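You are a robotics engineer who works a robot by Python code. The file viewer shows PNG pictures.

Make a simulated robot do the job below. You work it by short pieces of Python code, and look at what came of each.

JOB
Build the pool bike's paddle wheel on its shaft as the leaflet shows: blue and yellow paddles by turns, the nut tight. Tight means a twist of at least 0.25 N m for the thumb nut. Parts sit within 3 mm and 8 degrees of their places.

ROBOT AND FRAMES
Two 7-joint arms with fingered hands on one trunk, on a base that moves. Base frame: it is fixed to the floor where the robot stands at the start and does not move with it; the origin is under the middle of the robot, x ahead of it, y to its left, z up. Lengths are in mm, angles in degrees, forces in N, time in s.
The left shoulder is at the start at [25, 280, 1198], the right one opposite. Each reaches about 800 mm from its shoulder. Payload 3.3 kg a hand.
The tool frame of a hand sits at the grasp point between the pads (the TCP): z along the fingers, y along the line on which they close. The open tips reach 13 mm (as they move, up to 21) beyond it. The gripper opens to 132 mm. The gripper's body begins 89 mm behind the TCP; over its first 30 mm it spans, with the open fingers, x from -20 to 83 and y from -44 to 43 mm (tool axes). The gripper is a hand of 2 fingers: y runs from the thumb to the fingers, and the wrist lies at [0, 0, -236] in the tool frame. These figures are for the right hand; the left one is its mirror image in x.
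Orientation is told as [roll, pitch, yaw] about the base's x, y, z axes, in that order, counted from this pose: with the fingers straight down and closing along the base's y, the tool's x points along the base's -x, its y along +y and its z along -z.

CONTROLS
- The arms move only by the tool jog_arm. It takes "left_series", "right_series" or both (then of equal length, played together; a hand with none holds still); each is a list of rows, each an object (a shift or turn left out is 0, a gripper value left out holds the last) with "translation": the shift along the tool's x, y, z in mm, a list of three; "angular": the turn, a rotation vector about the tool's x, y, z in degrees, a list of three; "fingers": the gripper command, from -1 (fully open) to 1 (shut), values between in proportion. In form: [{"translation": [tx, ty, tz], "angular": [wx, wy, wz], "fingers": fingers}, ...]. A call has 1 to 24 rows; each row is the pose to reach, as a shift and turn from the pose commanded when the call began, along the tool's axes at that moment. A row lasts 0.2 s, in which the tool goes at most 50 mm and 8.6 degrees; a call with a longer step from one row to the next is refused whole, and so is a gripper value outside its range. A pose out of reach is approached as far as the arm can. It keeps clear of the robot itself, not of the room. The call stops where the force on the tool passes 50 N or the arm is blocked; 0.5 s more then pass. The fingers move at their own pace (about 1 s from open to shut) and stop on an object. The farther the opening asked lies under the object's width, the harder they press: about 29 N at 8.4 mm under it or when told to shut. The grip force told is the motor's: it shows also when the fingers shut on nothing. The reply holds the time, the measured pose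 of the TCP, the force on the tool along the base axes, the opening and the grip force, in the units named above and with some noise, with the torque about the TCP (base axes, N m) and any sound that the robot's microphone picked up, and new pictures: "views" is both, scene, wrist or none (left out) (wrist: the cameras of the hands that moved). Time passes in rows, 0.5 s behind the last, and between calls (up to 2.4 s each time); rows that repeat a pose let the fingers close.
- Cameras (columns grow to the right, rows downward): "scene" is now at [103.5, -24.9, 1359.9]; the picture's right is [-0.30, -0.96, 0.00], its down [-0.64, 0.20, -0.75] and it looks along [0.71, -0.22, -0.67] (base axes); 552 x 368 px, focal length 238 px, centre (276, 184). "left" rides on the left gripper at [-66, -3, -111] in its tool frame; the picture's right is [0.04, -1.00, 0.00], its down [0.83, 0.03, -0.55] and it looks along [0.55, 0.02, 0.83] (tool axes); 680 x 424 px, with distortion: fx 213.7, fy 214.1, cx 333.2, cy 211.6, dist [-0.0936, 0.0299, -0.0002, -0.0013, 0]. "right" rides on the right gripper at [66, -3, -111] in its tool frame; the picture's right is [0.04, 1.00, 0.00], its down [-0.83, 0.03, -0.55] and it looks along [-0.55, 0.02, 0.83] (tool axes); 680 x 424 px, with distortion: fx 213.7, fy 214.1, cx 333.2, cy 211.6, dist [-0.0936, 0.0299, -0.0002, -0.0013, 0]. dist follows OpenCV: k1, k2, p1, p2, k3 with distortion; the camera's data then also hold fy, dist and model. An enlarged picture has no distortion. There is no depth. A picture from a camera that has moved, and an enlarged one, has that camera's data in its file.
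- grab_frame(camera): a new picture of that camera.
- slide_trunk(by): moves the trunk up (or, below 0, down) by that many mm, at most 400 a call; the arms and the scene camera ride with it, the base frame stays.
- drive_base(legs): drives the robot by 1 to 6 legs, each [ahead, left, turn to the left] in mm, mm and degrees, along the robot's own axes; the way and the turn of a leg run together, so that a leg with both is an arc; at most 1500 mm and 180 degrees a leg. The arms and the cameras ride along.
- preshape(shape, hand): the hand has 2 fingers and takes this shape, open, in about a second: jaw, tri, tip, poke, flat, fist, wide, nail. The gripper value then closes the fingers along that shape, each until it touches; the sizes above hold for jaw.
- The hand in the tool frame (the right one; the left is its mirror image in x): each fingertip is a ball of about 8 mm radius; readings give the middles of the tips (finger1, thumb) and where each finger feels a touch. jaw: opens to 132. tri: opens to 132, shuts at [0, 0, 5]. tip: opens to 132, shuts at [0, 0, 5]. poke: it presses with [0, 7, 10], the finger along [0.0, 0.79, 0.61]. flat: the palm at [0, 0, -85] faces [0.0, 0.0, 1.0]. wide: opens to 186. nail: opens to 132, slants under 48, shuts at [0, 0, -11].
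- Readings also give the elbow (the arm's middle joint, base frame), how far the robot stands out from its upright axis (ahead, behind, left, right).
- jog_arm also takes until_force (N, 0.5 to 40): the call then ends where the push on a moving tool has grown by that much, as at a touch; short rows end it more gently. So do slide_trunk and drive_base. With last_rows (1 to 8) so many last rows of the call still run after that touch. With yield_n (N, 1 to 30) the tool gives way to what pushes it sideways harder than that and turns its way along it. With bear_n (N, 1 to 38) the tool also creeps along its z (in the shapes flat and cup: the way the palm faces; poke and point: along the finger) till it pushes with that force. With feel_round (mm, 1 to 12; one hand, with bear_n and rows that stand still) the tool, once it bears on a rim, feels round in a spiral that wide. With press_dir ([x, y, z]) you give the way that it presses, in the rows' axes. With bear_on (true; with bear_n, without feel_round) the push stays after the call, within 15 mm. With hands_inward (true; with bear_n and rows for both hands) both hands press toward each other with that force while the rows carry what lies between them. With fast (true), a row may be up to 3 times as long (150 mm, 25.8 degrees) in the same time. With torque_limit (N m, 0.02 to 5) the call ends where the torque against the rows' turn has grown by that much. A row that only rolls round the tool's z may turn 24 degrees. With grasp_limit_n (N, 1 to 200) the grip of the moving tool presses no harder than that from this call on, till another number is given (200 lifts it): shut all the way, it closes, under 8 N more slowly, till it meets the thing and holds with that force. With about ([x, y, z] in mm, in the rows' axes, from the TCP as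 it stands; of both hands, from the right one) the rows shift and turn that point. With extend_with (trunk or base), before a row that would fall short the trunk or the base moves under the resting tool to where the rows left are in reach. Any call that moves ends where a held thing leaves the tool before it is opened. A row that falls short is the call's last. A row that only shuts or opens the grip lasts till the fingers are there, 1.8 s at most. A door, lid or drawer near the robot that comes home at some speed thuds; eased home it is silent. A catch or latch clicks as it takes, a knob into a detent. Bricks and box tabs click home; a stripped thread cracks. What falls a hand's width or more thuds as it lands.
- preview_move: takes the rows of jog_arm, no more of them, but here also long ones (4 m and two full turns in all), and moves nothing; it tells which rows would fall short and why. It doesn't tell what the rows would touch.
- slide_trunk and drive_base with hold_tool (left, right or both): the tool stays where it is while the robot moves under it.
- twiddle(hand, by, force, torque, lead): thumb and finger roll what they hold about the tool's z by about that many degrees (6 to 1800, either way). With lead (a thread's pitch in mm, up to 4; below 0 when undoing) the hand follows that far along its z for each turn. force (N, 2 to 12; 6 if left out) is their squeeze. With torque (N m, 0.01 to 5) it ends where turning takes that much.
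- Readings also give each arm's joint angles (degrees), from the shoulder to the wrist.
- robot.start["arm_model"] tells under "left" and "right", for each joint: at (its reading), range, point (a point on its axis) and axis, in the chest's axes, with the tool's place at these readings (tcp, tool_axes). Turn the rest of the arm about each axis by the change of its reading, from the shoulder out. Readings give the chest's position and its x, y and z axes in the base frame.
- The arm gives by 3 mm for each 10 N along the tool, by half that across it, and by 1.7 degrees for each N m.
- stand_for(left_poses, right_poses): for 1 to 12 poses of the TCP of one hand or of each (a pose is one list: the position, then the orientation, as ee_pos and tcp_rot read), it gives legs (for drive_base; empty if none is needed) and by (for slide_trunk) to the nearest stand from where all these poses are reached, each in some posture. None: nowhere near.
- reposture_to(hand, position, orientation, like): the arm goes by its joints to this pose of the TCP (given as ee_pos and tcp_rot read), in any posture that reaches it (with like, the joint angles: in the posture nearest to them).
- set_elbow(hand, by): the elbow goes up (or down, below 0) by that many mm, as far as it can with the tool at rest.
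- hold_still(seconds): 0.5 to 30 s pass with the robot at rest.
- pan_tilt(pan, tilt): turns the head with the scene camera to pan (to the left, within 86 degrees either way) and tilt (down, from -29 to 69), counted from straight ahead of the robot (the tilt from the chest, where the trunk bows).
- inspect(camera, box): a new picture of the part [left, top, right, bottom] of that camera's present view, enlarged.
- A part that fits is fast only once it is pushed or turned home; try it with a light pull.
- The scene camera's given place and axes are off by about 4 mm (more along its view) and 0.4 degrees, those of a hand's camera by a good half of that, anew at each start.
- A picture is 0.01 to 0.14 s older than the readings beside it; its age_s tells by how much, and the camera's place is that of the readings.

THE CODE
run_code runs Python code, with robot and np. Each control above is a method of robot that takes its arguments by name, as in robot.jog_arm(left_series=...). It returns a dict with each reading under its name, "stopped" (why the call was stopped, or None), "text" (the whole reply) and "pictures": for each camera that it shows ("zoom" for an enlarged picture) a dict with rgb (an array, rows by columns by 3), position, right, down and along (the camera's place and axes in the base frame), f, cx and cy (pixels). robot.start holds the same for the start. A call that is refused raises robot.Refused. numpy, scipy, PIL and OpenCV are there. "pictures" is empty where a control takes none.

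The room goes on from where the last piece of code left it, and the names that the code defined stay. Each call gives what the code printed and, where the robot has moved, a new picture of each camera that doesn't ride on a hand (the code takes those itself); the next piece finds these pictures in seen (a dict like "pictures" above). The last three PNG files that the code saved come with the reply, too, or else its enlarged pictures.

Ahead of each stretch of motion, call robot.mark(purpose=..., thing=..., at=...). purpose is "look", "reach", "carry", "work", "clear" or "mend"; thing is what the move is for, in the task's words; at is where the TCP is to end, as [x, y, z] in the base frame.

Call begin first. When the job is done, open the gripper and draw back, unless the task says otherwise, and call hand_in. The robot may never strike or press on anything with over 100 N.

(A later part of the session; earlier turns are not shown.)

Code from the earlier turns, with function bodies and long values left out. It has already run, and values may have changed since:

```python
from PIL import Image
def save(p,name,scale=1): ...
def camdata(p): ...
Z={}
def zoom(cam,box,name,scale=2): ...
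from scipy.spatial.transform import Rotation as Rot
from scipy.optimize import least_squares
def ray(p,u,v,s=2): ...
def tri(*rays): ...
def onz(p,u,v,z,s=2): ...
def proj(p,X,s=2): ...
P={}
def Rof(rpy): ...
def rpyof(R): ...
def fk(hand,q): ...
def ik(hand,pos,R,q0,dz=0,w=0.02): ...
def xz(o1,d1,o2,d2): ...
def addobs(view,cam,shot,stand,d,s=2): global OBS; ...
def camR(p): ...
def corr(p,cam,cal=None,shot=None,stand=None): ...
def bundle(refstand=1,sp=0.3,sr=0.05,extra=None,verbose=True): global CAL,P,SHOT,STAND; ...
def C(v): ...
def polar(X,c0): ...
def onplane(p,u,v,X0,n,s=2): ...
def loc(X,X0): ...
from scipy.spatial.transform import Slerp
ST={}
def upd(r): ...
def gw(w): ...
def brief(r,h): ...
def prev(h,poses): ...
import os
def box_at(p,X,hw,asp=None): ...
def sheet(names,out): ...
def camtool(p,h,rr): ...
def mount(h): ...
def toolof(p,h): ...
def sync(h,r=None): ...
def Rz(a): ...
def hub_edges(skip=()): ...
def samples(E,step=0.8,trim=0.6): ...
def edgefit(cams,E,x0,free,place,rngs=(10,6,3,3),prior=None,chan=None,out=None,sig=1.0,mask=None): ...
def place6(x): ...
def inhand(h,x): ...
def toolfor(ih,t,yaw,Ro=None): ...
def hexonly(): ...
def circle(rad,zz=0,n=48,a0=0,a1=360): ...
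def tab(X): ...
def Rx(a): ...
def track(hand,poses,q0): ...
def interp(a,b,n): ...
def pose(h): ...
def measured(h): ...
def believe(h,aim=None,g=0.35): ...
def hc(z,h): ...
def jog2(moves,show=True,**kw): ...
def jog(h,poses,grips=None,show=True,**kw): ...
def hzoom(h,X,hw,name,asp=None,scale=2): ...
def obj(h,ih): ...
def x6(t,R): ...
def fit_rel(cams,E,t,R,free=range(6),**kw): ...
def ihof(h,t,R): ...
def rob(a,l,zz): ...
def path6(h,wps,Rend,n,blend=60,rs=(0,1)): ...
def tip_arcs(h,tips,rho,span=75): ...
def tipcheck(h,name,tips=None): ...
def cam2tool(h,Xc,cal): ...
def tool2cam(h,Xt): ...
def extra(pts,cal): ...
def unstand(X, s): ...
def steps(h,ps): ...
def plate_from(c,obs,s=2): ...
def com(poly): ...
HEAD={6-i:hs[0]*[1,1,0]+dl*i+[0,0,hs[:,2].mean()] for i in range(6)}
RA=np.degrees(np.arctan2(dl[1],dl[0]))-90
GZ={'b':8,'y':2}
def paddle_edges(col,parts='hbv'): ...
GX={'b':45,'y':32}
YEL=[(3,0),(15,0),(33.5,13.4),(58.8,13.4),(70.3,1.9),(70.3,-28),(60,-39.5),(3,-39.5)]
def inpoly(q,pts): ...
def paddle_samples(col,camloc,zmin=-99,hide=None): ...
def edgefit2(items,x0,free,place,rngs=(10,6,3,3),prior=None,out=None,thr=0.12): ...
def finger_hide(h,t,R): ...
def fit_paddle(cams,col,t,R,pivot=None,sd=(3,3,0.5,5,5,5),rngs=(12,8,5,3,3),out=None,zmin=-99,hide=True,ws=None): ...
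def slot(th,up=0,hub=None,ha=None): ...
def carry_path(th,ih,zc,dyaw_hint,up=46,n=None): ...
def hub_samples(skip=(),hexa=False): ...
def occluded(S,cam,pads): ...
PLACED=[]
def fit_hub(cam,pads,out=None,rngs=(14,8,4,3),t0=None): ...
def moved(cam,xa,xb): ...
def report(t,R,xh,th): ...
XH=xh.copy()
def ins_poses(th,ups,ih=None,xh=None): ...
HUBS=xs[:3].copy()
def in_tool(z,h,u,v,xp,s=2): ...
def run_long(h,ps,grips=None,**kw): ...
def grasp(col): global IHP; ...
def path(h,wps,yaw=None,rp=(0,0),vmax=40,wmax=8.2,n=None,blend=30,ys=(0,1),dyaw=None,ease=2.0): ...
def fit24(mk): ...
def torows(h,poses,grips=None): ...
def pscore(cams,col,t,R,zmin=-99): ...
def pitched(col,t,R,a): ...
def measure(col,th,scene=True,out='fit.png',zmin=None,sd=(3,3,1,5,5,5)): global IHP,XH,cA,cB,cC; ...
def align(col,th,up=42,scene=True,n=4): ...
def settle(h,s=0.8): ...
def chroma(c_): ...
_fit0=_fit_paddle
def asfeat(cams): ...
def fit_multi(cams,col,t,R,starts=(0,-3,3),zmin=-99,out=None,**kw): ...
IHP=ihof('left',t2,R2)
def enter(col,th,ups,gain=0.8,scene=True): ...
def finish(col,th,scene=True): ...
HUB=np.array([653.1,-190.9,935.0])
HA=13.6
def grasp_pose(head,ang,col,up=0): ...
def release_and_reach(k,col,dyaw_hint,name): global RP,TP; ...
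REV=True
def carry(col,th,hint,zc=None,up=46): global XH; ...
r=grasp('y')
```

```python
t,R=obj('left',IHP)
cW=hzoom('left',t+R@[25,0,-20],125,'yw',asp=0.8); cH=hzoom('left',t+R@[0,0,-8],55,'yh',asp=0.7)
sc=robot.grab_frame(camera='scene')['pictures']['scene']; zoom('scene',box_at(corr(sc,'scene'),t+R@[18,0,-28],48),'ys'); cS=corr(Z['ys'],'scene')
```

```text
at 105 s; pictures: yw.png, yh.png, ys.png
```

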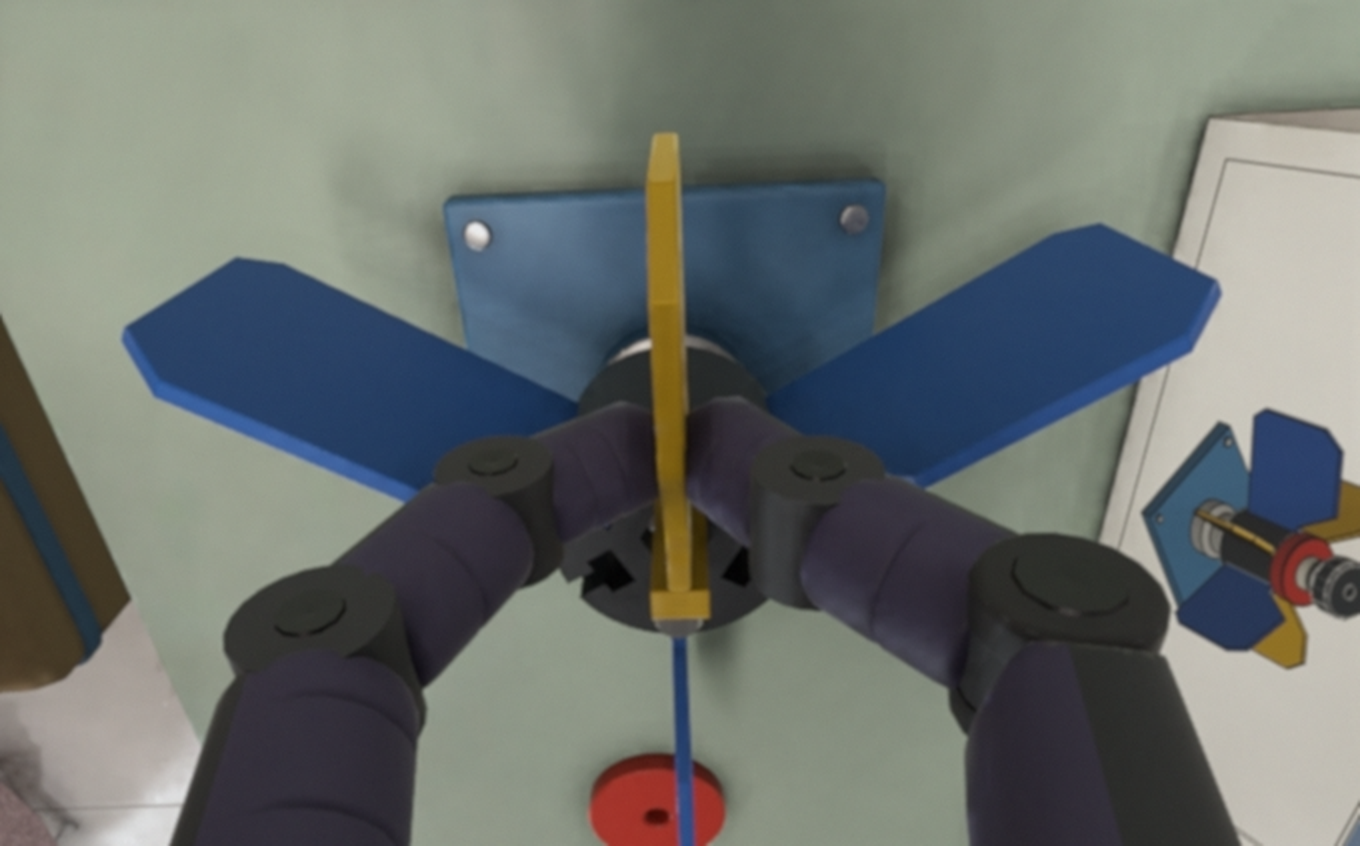

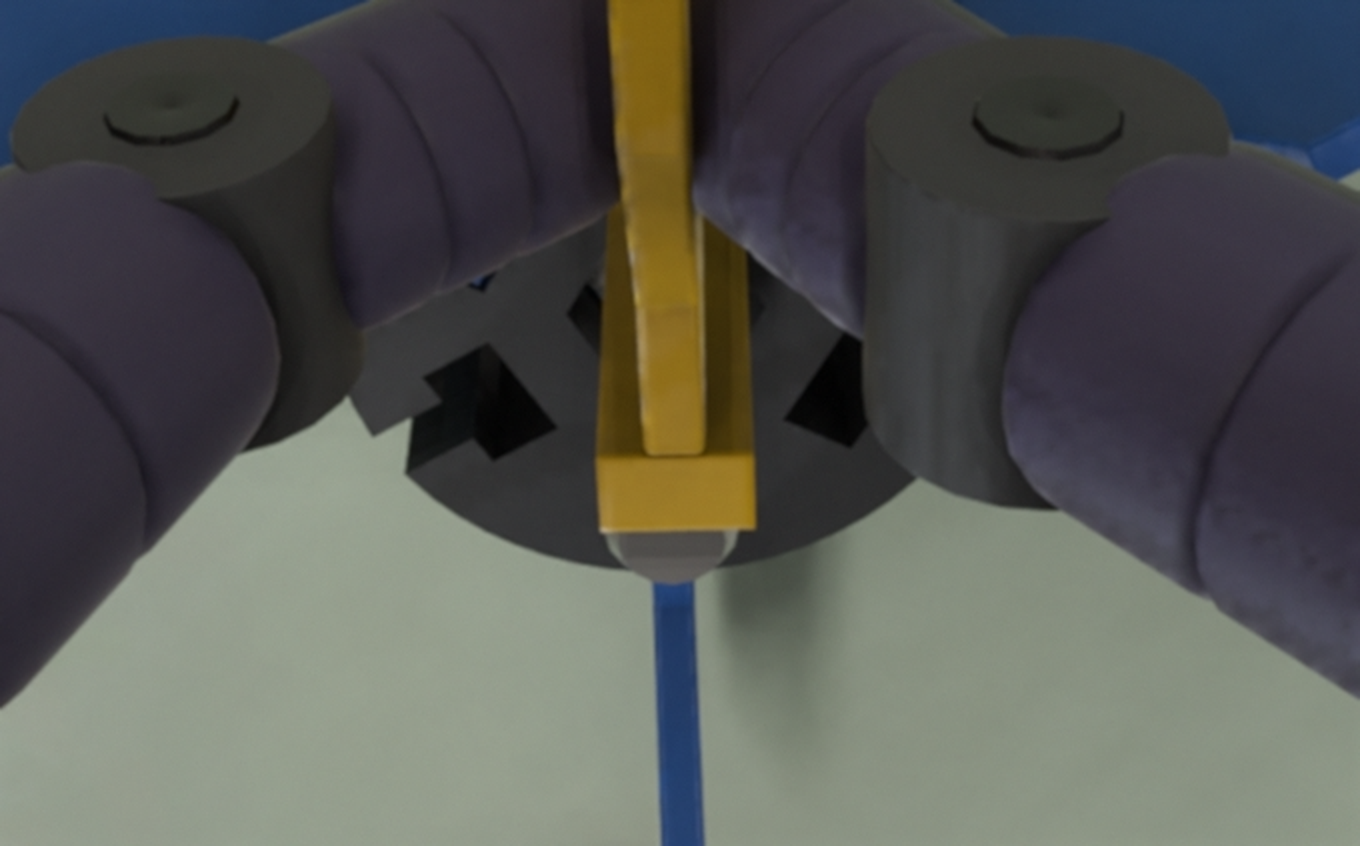

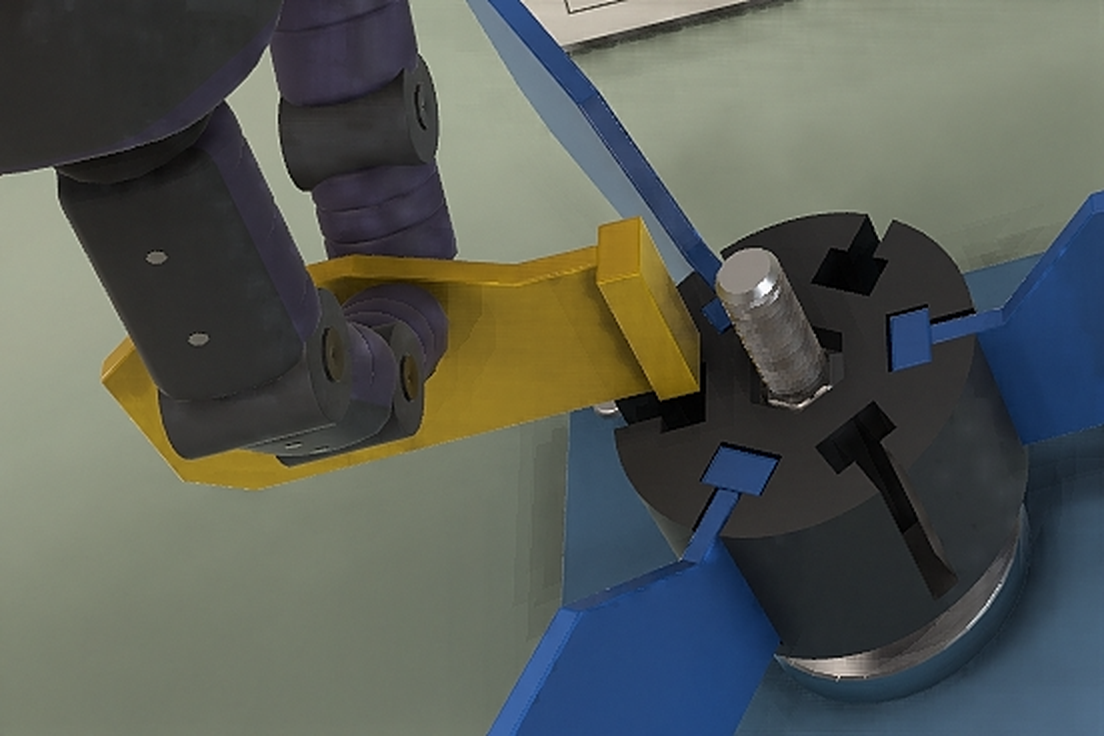

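```python
xs,e,n=fit_hub(cS,[('y',t,R)],t0=HUBS,out='fith.png'); print('scene hub',xs,e,n); os.remove('fith.png')
def hubpt(xh,th,a,b): return xh[:3]+Rz(xh[5]-30+th)@[a,b,0]
hubobs=[(-150,14.6,-5.4,(488,343)),(-150,14.6,5.4,(557,426)),(-150,21.4,-5.4,(423,378)),(-150,21.4,5.4,(495,461)),(-150,28.8,-2.4,(373,436)),(-150,28.8,2.4,(405,473)),(-30,14.6,-5.4,(784,418)),(-30,21.4,-5.4,(851,447))]
def f(x):
    xh=np.array([*x,0,0,xs[5]])
    res=[(proj(cH,[hubpt(xh,*o[:3]) for o in hubobs])-np.array([o[3] for o in hubobs])).ravel()]
    sc_=[xh[:3]+(P[k]-[*P['tip'][:2],P['collar'][2]+45]) for k in('FL','BL')]
    res.append(0.7*(proj(cW,sc_)-np.array([(478,235),(854,217)])).ravel()); return np.concatenate(res)
s=least_squares(f,HUB); print('hand hub',s.x,np.round(s.fun,1)); xh=np.array([*s.x,0,0,xs[5]]); cS2=moved(cS,xs,xh)
pobs=[(cH,(3,5,0),(597,459)),(cH,(3,-5,0),(754,455)),(cH,(-3,5,0),(600,532)),(cH,(-3,-5,0),(756,529)),(cH,(15,0,0),(671,309)),(cW,(58.8,0,13.4),(667,304)),(cW,'A0',(662,181)),(cW,'B0',(665,134)),
(cS2,(3,5,0),(598,284)),(cS2,(-3,5,0),(638,277)),(cS2,(3,-5,0),(598,226)),(cS2,(-3,-5,0),(640,218)),(cS2,(3,5,-38.3),(659,400)),(cS2,(-3,5,-38.3),(698,391)),(cS2,(-3,-5,-38.3),(698,336)),(cS2,(15,2,0),(521,285)),(cS2,(33.5,2,13.4),(355,279)),(cS2,'A2',(102,380)),(cS2,'B2',(183,482)),(cS2,'C2',(256,489))]
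def g(x):
    Rn=R@Rot.from_rotvec(np.radians(x[3:6])).as_matrix(); tn=t+R@x[:3]; V={'A':(x[6],x[7]),'B':(x[6],x[8]),'C':(x[9],x[10])}; res=[]
    for c_,q,uv in pobs:
        if isinstance(q,str): q=(V[q[0]][0],float(q[1]),V[q[0]][1])
        res.append(proj(c_,tn+Rn@q)[0]-uv)
    return np.concatenate(res)
s=least_squares(g,[0,0,0,0,0,0,70.3,1.9,-30,60,-39.5]); print(s.x,'\n',np.round(s.fun,1)); t2=t+R@s.x[:3]; R2=R@Rot.from_rotvec(np.radians(s.x[3:6])).as_matrix(); report(t2,R2,xh,90); print(ihof('left',t2,R2)[1])
```

```text
scene hub [ 651.9  -190.85  936.13    0.      0.     13.64] 0.26 359
hand hub [ 653.34 -189.46  935.91] [-0.2 -1.4  0.4  1.  -0.3 -1.7 -1.9 -0.9  0.3  0.6  0.   0.1  0.6  1.   0.8  0.6 -0.1  1.6  0.7  2. ]
[  1.93  -0.03   2.07  -0.07   0.19  -0.04  71.71   0.49 -31.65  63.96 -39.05] 
 [-0.1 -0.7 -1.8  0.5  1.6 -2.8 -2.5 -2.3 -3.  -3.9 -3.3  8.8 -0.1  0.3  2.3 -0.  -0.9 -2.3  0.7 -5.3  0.8 -1.3 -0.2 -2.9  4.2  1.2  4.2  0.4  4.3
  0.2 -7.1 -0.6 -2.8 -8.4 -1.3  1.3  1.1 -1.   0.   0. ]
  head foot in slot frame [-1.51 -1.66  4.1 ]  top [-2.45 -0.56 44.08]  angles [-1.58 -1.35  0.04]
[32.1   1.11  6.32]
at 105 s; pictures: none, as the robot has not moved
```

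```python
pobs2=[]
for c_,q,uv in pobs:
    if not isinstance(q,str):
        if q[0]==15: q='K%d'%q[1]
        elif q[0]==33.5: q='L%d'%q[1]
        elif q[0]==58.8: q='M%d'%q[1]
    pobs2.append((c_,q,uv))
def g(x):
    Rn=R@Rot.from_rotvec(np.radians(x[3:6])).as_matrix(); tn=t+R@x[:3]; V={'A':(x[6],x[7]),'B':(x[6],x[8]),'C':(x[9],x[10]),'K':(x[11],0),'L':(x[12],x[13]),'M':(x[14],x[13])}; res=[]
    for c_,q,uv in pobs2:
        if isinstance(q,str): q=(V[q[0]][0],float(q[1]),V[q[0]][1])
        elif q[2]<0: q=(q[0],q[1],x[15])
        res.append(proj(c_,tn+Rn@q)[0]-uv)
    res.append([(x[15]+38.3)*6,(x[10]+39.5)*6])
    return np.concatenate(res)
s=least_squares(g,[0,0,0,0,0,0,70.3,1.9,-30,60,-39.5,15,33.5,13.4,58.8,-38.3]); print(s.x,'\n',np.round(s.fun,1)); t2=t+R@s.x[:3]; R2=R@Rot.from_rotvec(np.radians(s.x[3:6])).as_matrix(); report(t2,R2,xh,90); print(ihof('left',t2,R2)[1],Rot.from_matrix(ihof('left',t2,R2)[0]).as_euler('xyz',degrees=True))
YX=s.x.copy()
```

```text
[  1.88  -0.04   2.01   0.22  -0.37  -0.12  71.62  -0.25 -32.31  63.57 -39.49  14.64  34.06  10.65  59.26 -37.86] 
 [ 0.3 -0.2 -1.5  0.7  1.8 -2.9 -2.4 -2.8 -2.2  2.3 -1.7  0.1  0.9  1.2  2.  -1.2 -0.6 -2.5  1.1 -5.3  1.3 -1.3  0.4 -2.7  1.4  1.4  1.5  0.8  1.8
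  0.7 -4.5 -1.8  0.   0.1  0.   0.6 -0.2 -0.4  0.   0.1  2.6  0. ]
  head foot in slot frame [-1.16 -1.48  4.05]  top [-2.49 -0.58 44.02]  angles [-1.3  -1.91 -0.03]
[32.15  1.1   6.37] [ 179.      0.14 -179.79]
at 105 s; pictures: none, as the robot has not moved
```

```python
YEL=[(3,0),(14.6,0),(33.7,13.0),(59.1,13.0),(71.3,0.9),(71.3,-32),(63.5,-39.5),(3,-39.5)]
def fit_hub(cam,pads,out=None,rngs=(14,8,4,3),t0=None,free=(0,1,2,5),ha=None):
    S,D=hub_samples(); t0=HUB if t0 is None else t0; ha=HA if ha is None else ha
    allp=pads+[(col,slot(th)[0],Rz(slot(th)[1])) for col,th in PLACED]
    W=S@Rz(ha).T+t0; ok=~occluded(W,cam['position'],allp)
    v=cam['position']-W; v/=np.linalg.norm(v,axis=1)[:,None]; Q=W[:,None,:]+v[:,None,:]*np.arange(2,150,2.)[None,:,None]
    ok&=~finger_hide('left',np.zeros(3),np.eye(3))(Q).any(1)
    return edgefit2([(cam,S[ok],D[ok],1.5 if cam['rgb'].shape[1]>600 else 1.0,1.)],[*t0,0,0,ha],list(free),place6,rngs,out=out,thr=0.08)
IHP=ihof('left',t2,R2); XH=xh.copy()
print(fit_hub(cH,[('y',t2,R2)],t0=xh[:3],free=(0,1),rngs=(24,14,8,4,3),ha=xh[5]))
def measure_rev(col,th,zmin=None):
    global IHP,XH
    t,R=obj('left',IHP)
    cW=hzoom('left',t+R@[25,0,-15],115,'a',asp=0.8); cH=hzoom('left',t+R@[0,0,-8],55,'b',asp=0.7)
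    sc=robot.grab_frame(camera='scene')['pictures']['scene']; zoom('scene',box_at(corr(sc,'scene'),t+R@[18,0,-20],48),'c'); cS=corr(Z['c'],'scene')
    xs,e,n=fit_hub(cS,[(col,t,R)],t0=HUBS); print('hub scene',xs,e,n)
    xh,e,n=fit_hub(cH,[(col,t,R)],t0=XH[:3],free=(0,1,2),rngs=(24,14,8,4,3),ha=xs[5]); print('hub hand',xh,e,n)
    zmin=xh[2]-t[2]+1.0 if zmin is None else zmin
    t2,R2,x,e,n=_fit0([cW,cH,moved(cS,xs,xh)],col,t,R,sd=(1,2,0.5,3,3,3),out='fit.png',zmin=-99 if zmin<-40.5 else zmin,rngs=(10,7,5,3,3)); print('slip',x,e,n); report(t2,R2,xh,th)
    for f_ in ('a.png','b.png'): os.remove(f_)
    im=Image.open('fit.png'); os.remove('fit.png'); im.resize((im.width*3//4,im.height*3//4),Image.LANCZOS).save('fit%d.png'%int(ST['clock']))
    XH=xh.copy(); return t2,R2
t,R=obj('left',IHP); ts,a=slot(90,42.2,XH[:3],XH[5]); sl=Slerp([0,1],Rot.from_matrix([R,Rz(a)]))
ps=[toolfor(IHP,t+(ts-t)*[f,f,g_],None,sl(f).as_matrix()) for f,g_ in [(0.5,0.1),(0.85,0.35),(1,0.7),(1,1)]]
jog('left',ps); t,R=measure_rev('y',90)
```

```text
(array([ 653.29, -189.53,  935.91,    0.  ,    0.  ,   13.64]), 0.19, 151)
t 106.6 pos [667.8, -141.7, 983.1] rot [0.7, 0.1, 73.9] F [-0.9, -0.3, -0.5] T [0.01, -0.04, -0.02] w 1.0 gf 15.6 stopped None
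  q [122.1, 11.5, -113.0, 99.9, -68.5, 27.3, -2.1] tips [[0.4, 7.9, 4.8], [-0.1, -6.9, 4.4]]
  | left_touch: [[-0.1, 3.4, 5.3], [0.2, -1.5, 3.7]]
  | left joints allow a turn about the tool's z of: [180.0, -180.0]
  cam [ 667.16 -140.22  984.57] believed [ 668.15 -141.39  984.19] [ 0.89  0.12 73.89] aim [ 668.52 -141.63  984.39]
hub scene [ 651.98 -190.78  935.94    0.      0.     13.62] 0.28 372
hub hand [ 653.26 -191.49  935.68    0.      0.     13.62] 0.29 166
slip [-0.55  0.04 -0.53 -0.28  0.14 -0.08] 0.29 1301
  head foot in slot frame [1.45 0.7  1.77]  top [ 1.54  0.96 41.77]  angles [-0.38  0.13 -0.02]
at 107 s; pictures: scene, c.png, fit106.png
```

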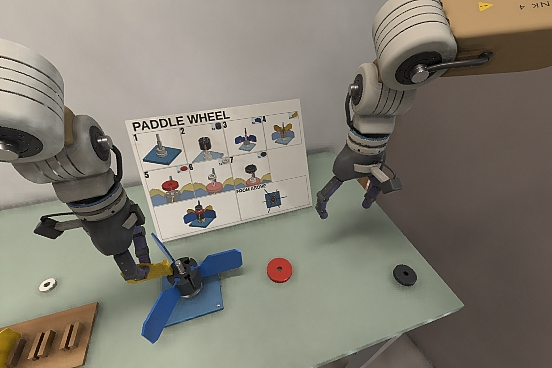

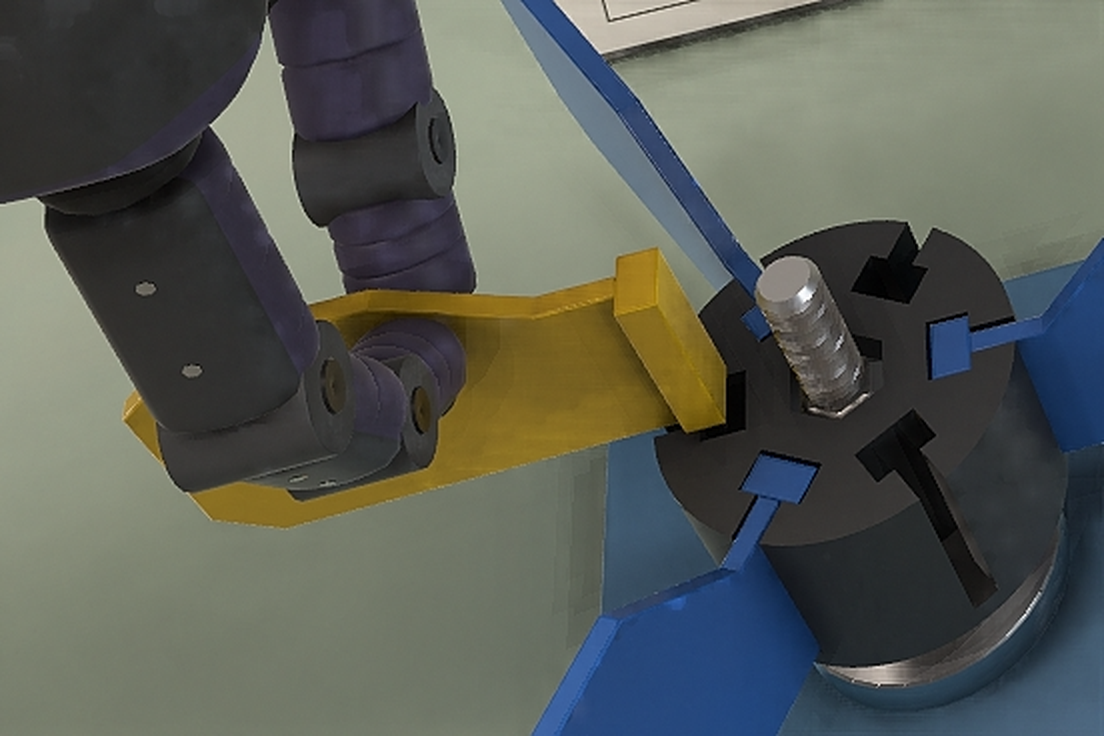

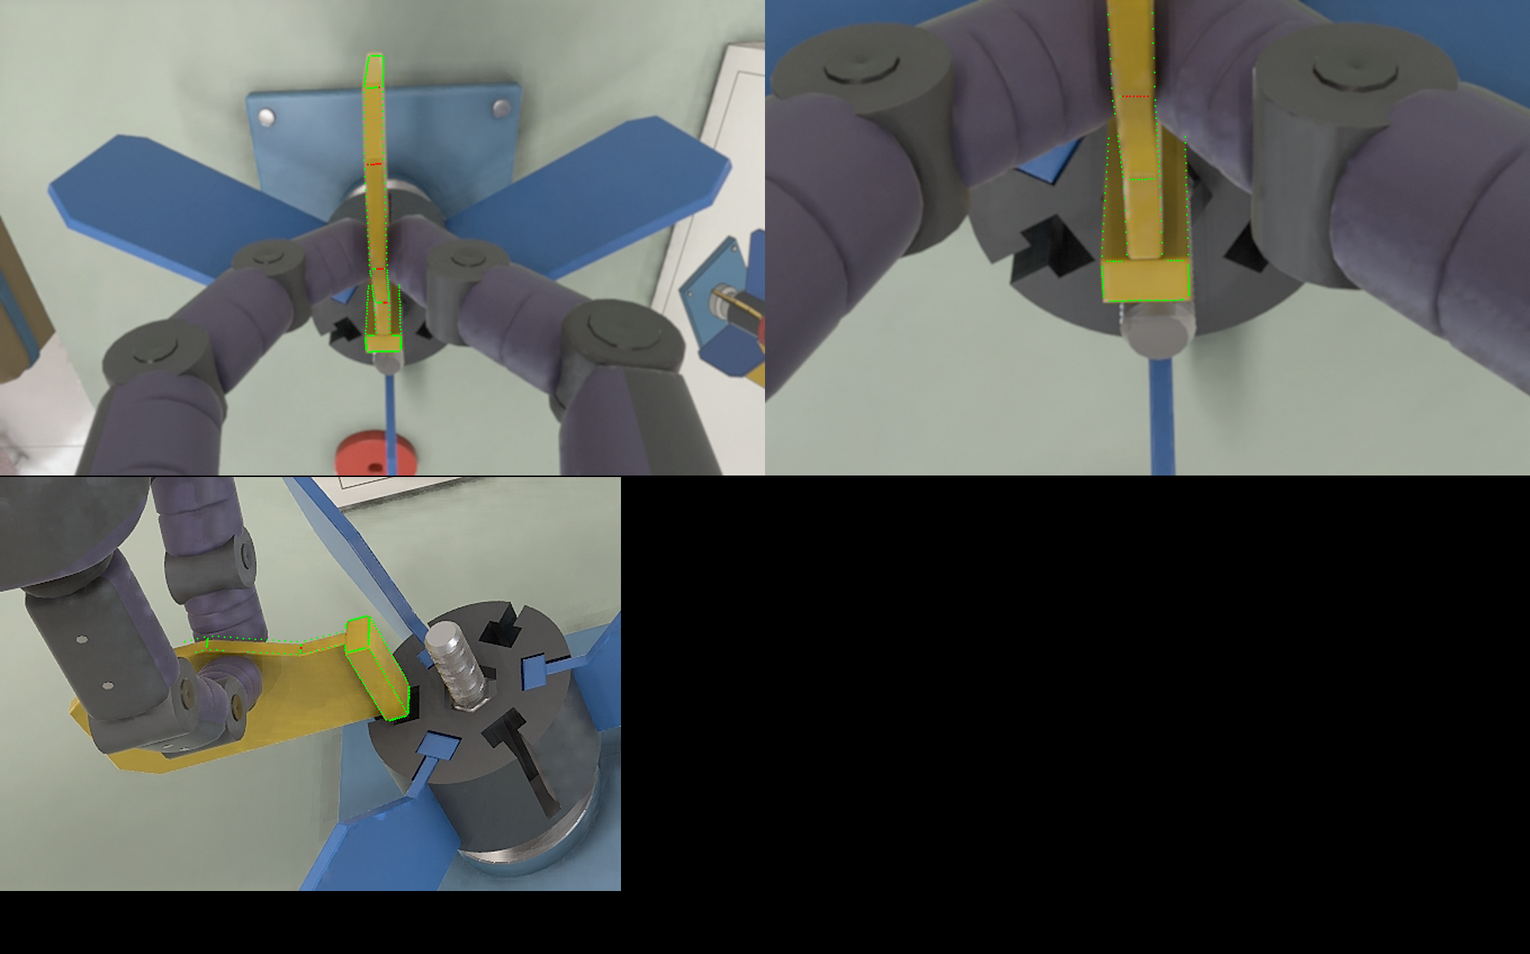

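```python
YEL=[(3,0),(14.6,0),(33.9,12.0),(59.3,12.0),(71.3,0.3),(71.3,-32),(63.5,-39.5),(3,-39.5)]
def nudge(t,R,th,gain,ups,force=2.5,h='left'):
    p,Rt=pose(h); ts,a=slot(th,0,XH[:3],XH[5]); foot=t+R@[0,0,-40]; d=(ts-foot)*[1,1,0]*gain; u0=foot[2]-ts[2]
    ps=[(p+d*min(1,(i+1)/2)+[0,0,u-u0],Rt) for i,u in enumerate(ups)]
    return jog(h,ps,until_force=force)
nudge(t,R,90,0.35,[1.4,0.7,0,-0.6]); t,R=measure_rev('y',90)
```

```text
t 107.5 pos [669.1, -142.2, 980.8] rot [0.7, 0.0, 73.9] F [-0.4, 0.6, -0.1] T [0.05, -0.01, 0.01] w 1.1 gf 15.4 stopped None
  q [121.8, 11.3, -113.1, 99.8, -68.4, 27.0, -2.0] tips [[-0.7, 8.0, 4.6], [-0.1, -6.9, 4.4]]
  | left_touch: [[0.0, 2.6, 3.9], [-0.8, -1.5, 2.9]]
  | left joints allow a turn about the tool's z of: [180.0, -180.0]
  cam [ 667.13 -141.16  981.13] believed [ 668.2  -141.85  981.52] [ 0.84  0.07 73.91] aim [ 668.24 -141.95  981.82]
hub scene [ 651.87 -190.74  936.11    0.      0.     13.59] 0.25 369
hub hand [ 653.31 -191.35  935.39    0.      0.     13.59] 0.33 203
slip [-0.22 -0.06 -0.3  -0.14  0.46  0.02] 0.22 1308
  head foot in slot frame [ 1.    0.42 -0.23]  top [ 1.28  0.63 39.77]  angles [-0.3   0.4   0.13]
at 108 s; pictures: scene, c.png, fit107.png
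```

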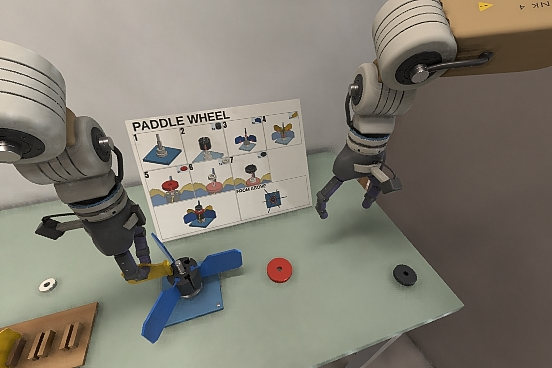

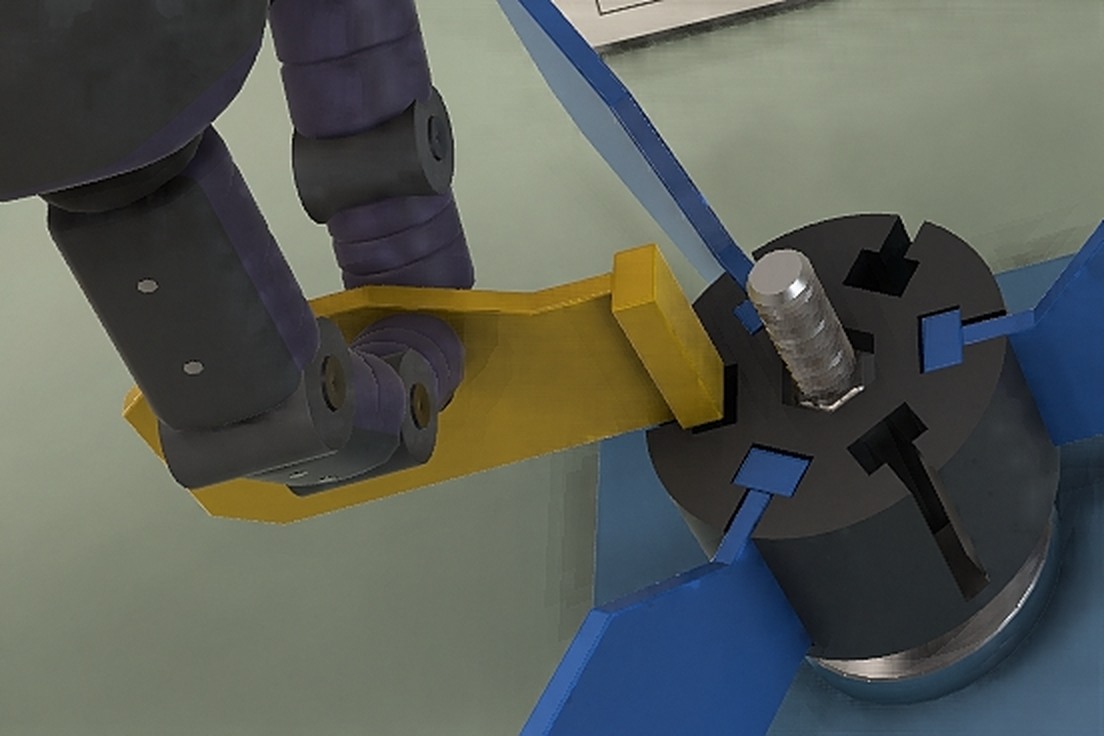

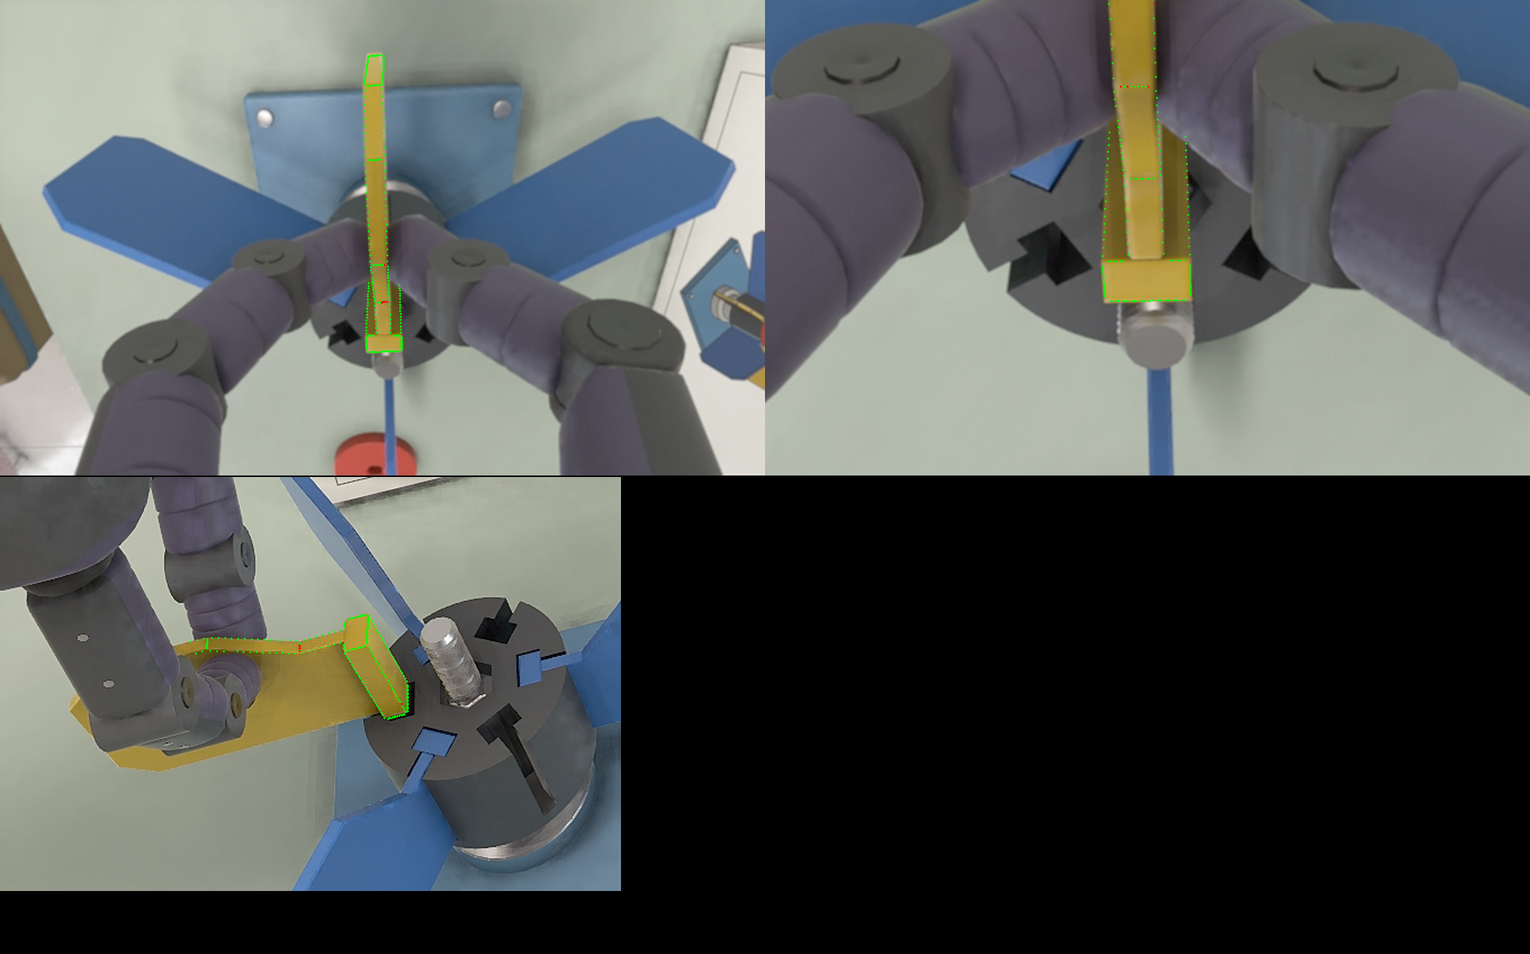

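```python
nudge(t,R,90,0.85,[-0.3,-0.8,-1.6,-2.8,-4.2,-5.5]); t,R=measure_rev('y',90)
```

```text
t 109.2 pos [668.9, -143.2, 975.7] rot [0.7, 0.1, 73.9] F [0.5, -0.2, 0.1] T [0.0, 0.0, -0.03] w 1.1 gf 14.8 stopped None
  q [121.0, 11.1, -113.4, 99.5, -68.1, 26.3, -2.1] tips [[-0.7, 8.0, 4.6], [-0.1, -6.9, 4.4]]
  | left_touch: [[0.2, 3.6, 4.1], [0.0, -0.6, 4.2]]
  | left joints allow a turn about the tool's z of: [180.0, -180.0]
  cam [ 668.24 -142.75  975.92] believed [ 668.39 -142.84  976.1 ] [ 0.8   0.06 73.93] aim [ 668.3  -142.77  976.25]
hub scene [ 651.89 -190.82  936.02    0.      0.     13.65] 0.26 356
hub hand [ 653.16 -190.97  935.98    0.      0.     13.65] 0.27 172
slip [-0.39  0.   -0.76  0.15  0.74  0.02] 0.25 1250
  head foot in slot frame [-0.57 -0.08 -6.56]  top [-0.11 -0.04 33.44]  angles [-0.05  0.66  0.08]
at 109 s; pictures: scene, c.png, fit109.png
```

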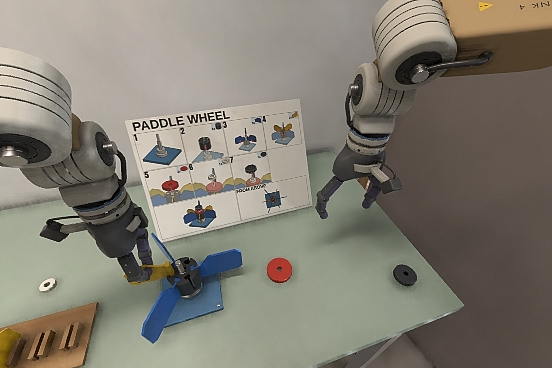

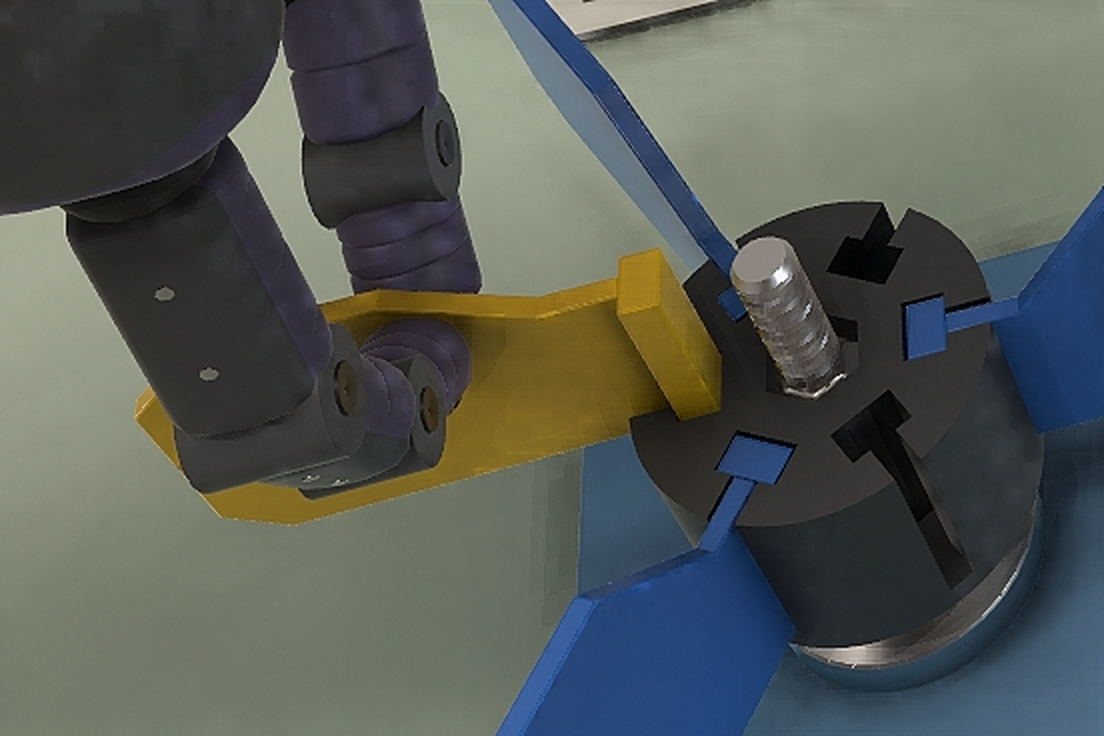

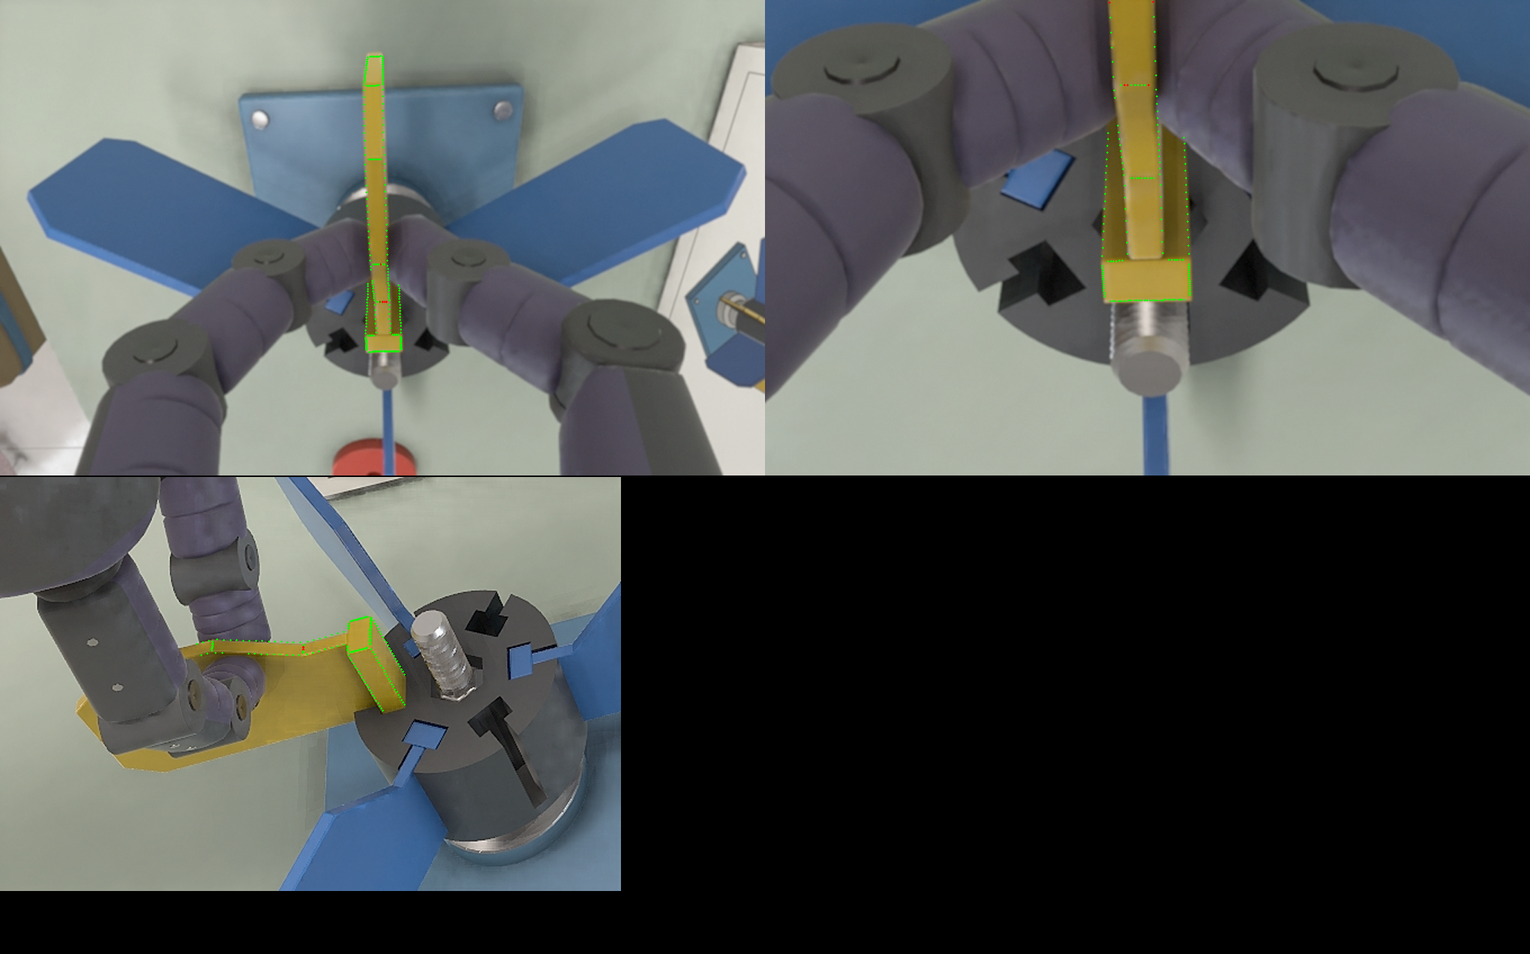

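```python
def slide_home(t,R,th):
    p,Rt=pose('left'); ts,a=slot(th,0,XH[:3],XH[5]); d=(ts-t)*[.6,.6,0]; u0=t[2]-ts[2]
    ups=[u for u in [33,29,24,19,14,9.5,6,3,1,-0.4,-1.4] if u<u0-1.5]
    return jog('left',[(p+d*min(1,(i+1)/3)+[0,0,u-u0],Rt) for i,u in enumerate(ups)],until_force=3)
slide_home(t,R,90); t,R=measure_rev('y',90,zmin=-1)
```

```text
t 111.5 pos [669.1, -142.3, 940.1] rot [0.7, 0.1, 73.9] F [0.5, -0.1, 0.7] T [0.0, 0.0, 0.0] w 1.2 gf 14.8 stopped None
  q [117.2, 10.6, -116.2, 100.4, -64.7, 21.7, -0.8] tips [[-0.7, 8.0, 4.6], [-0.1, -6.9, 4.4]]
  | left_touch: [[0.0, 2.8, 4.4], [0.3, -1.0, 4.4]]
  | left joints allow a turn about the tool's z of: [180.0, -180.0]
  cam [ 666.83 -141.71  942.36] believed [ 668.24 -142.51  941.25] [ 0.76  0.05 73.92] aim [ 668.39 -142.77  941.26]
hub scene [ 651.65 -190.66  936.17    0.      0.     14.22] 0.31 403
hub hand [ 654.09 -190.55  935.26    0.      0.     14.22] 0.34 385
slip [-0.02 -0.11 -0.05 -0.22  1.06  0.44] 0.15 1084
  head foot in slot frame [ -0.81   0.12 -39.79]  top [-0.12  0.43  0.21]  angles [-0.46  0.98 -0.08]
at 111 s; pictures: scene, c.png, fit111.png
```

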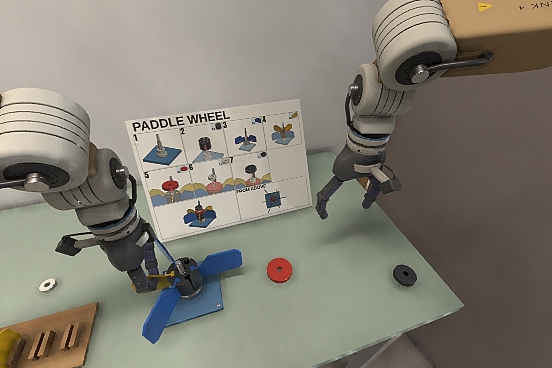

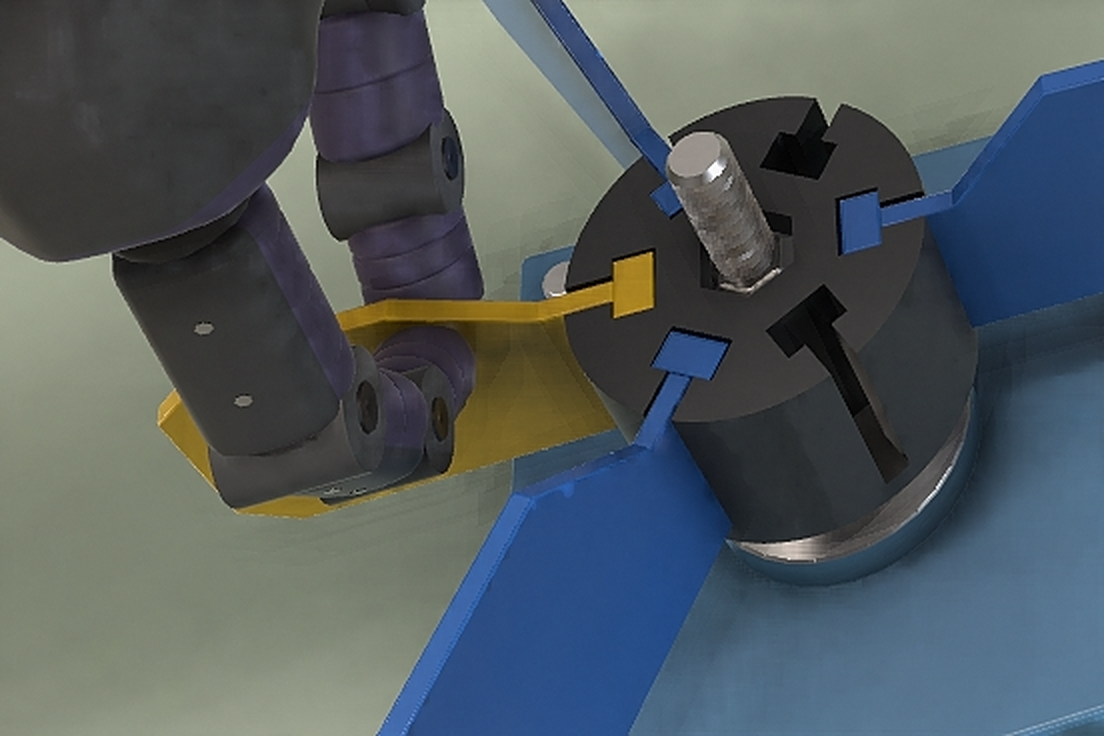

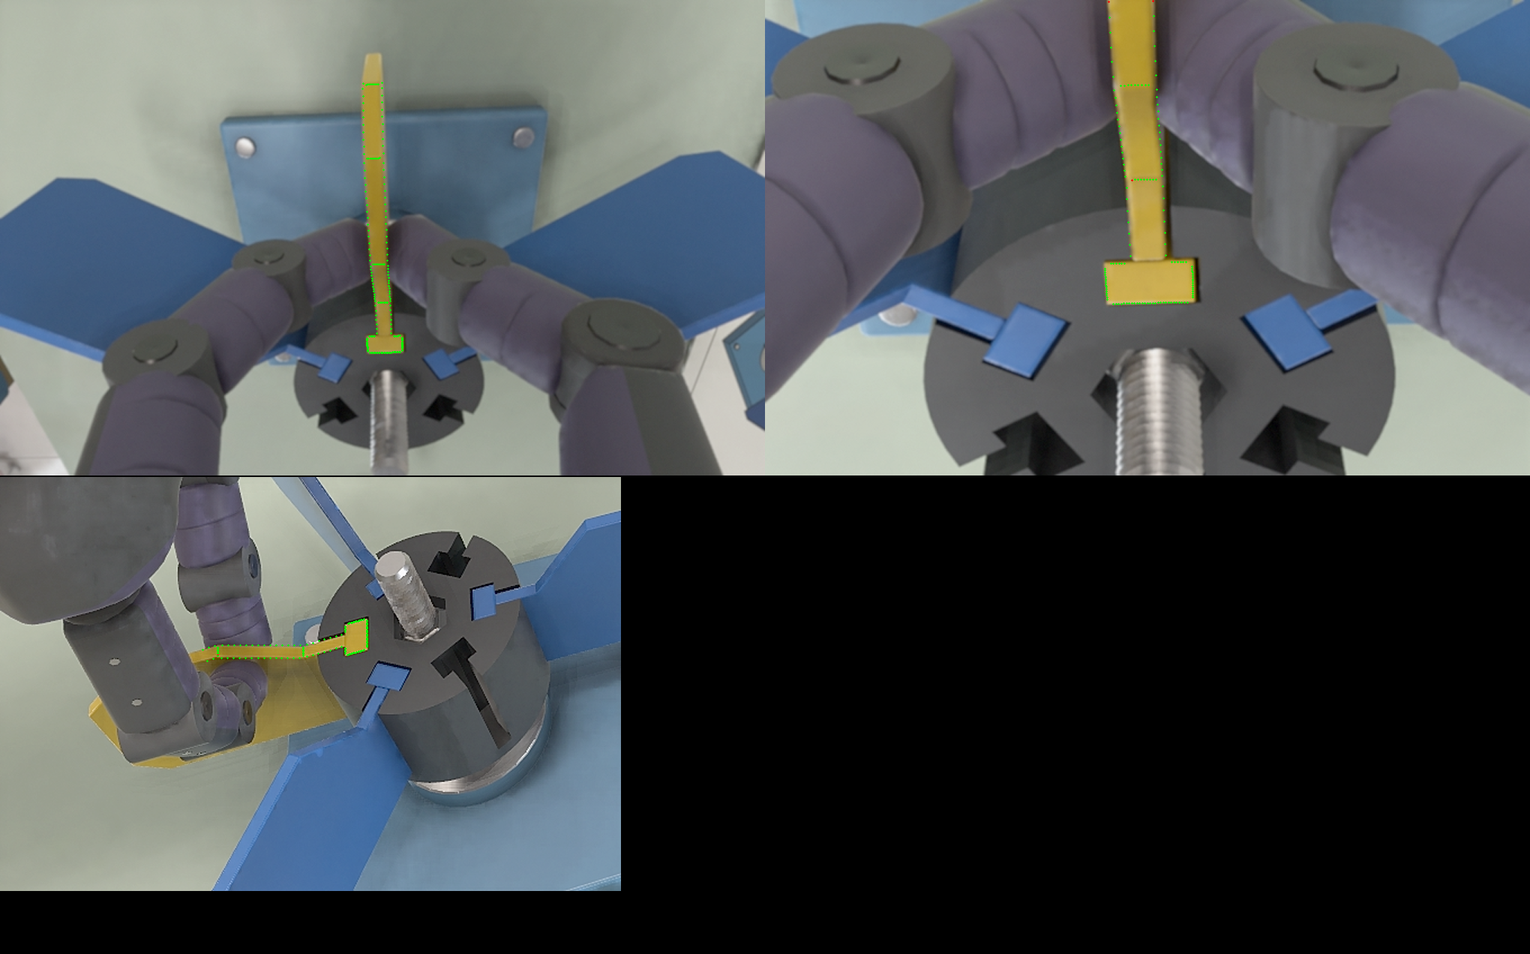

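```python
PLACED.append(('y',90)); HA=14.1; REV=False
release_and_reach(4,'y',90,'yellow paddle')
```

```text
15 (np.float64(28.61668004955117), np.float64(7.821000039148037))
t 116.4 pos [701.3, 107.7, 938.9] rot [0.0, -0.3, 163.7] F [-0.4, -0.4, -0.8] T [-0.03, 0.01, 0.01] w 19.8 gf 0.0 stopped None
  q [128.3, 54.7, -130.0, 116.5, -73.3, 14.5, 56.9] tips [[0.2, 16.9, 5.1], [0.4, -16.9, 4.6]]
  | left joints allow a turn about the tool's z of: [230.0, -110.0]
  cam [699.77 109.38 940.19] believed [700.56 109.25 940.33] [  0.    -0.13 163.62] aim [700.57 109.63 940.76]
rack [ 1.23  0.25  0.67  0.02 -0.6   0.03] 0.15 1036 [-30.77  -0.66  40.97]
at 116 s; pictures: scene, rack4.png
```

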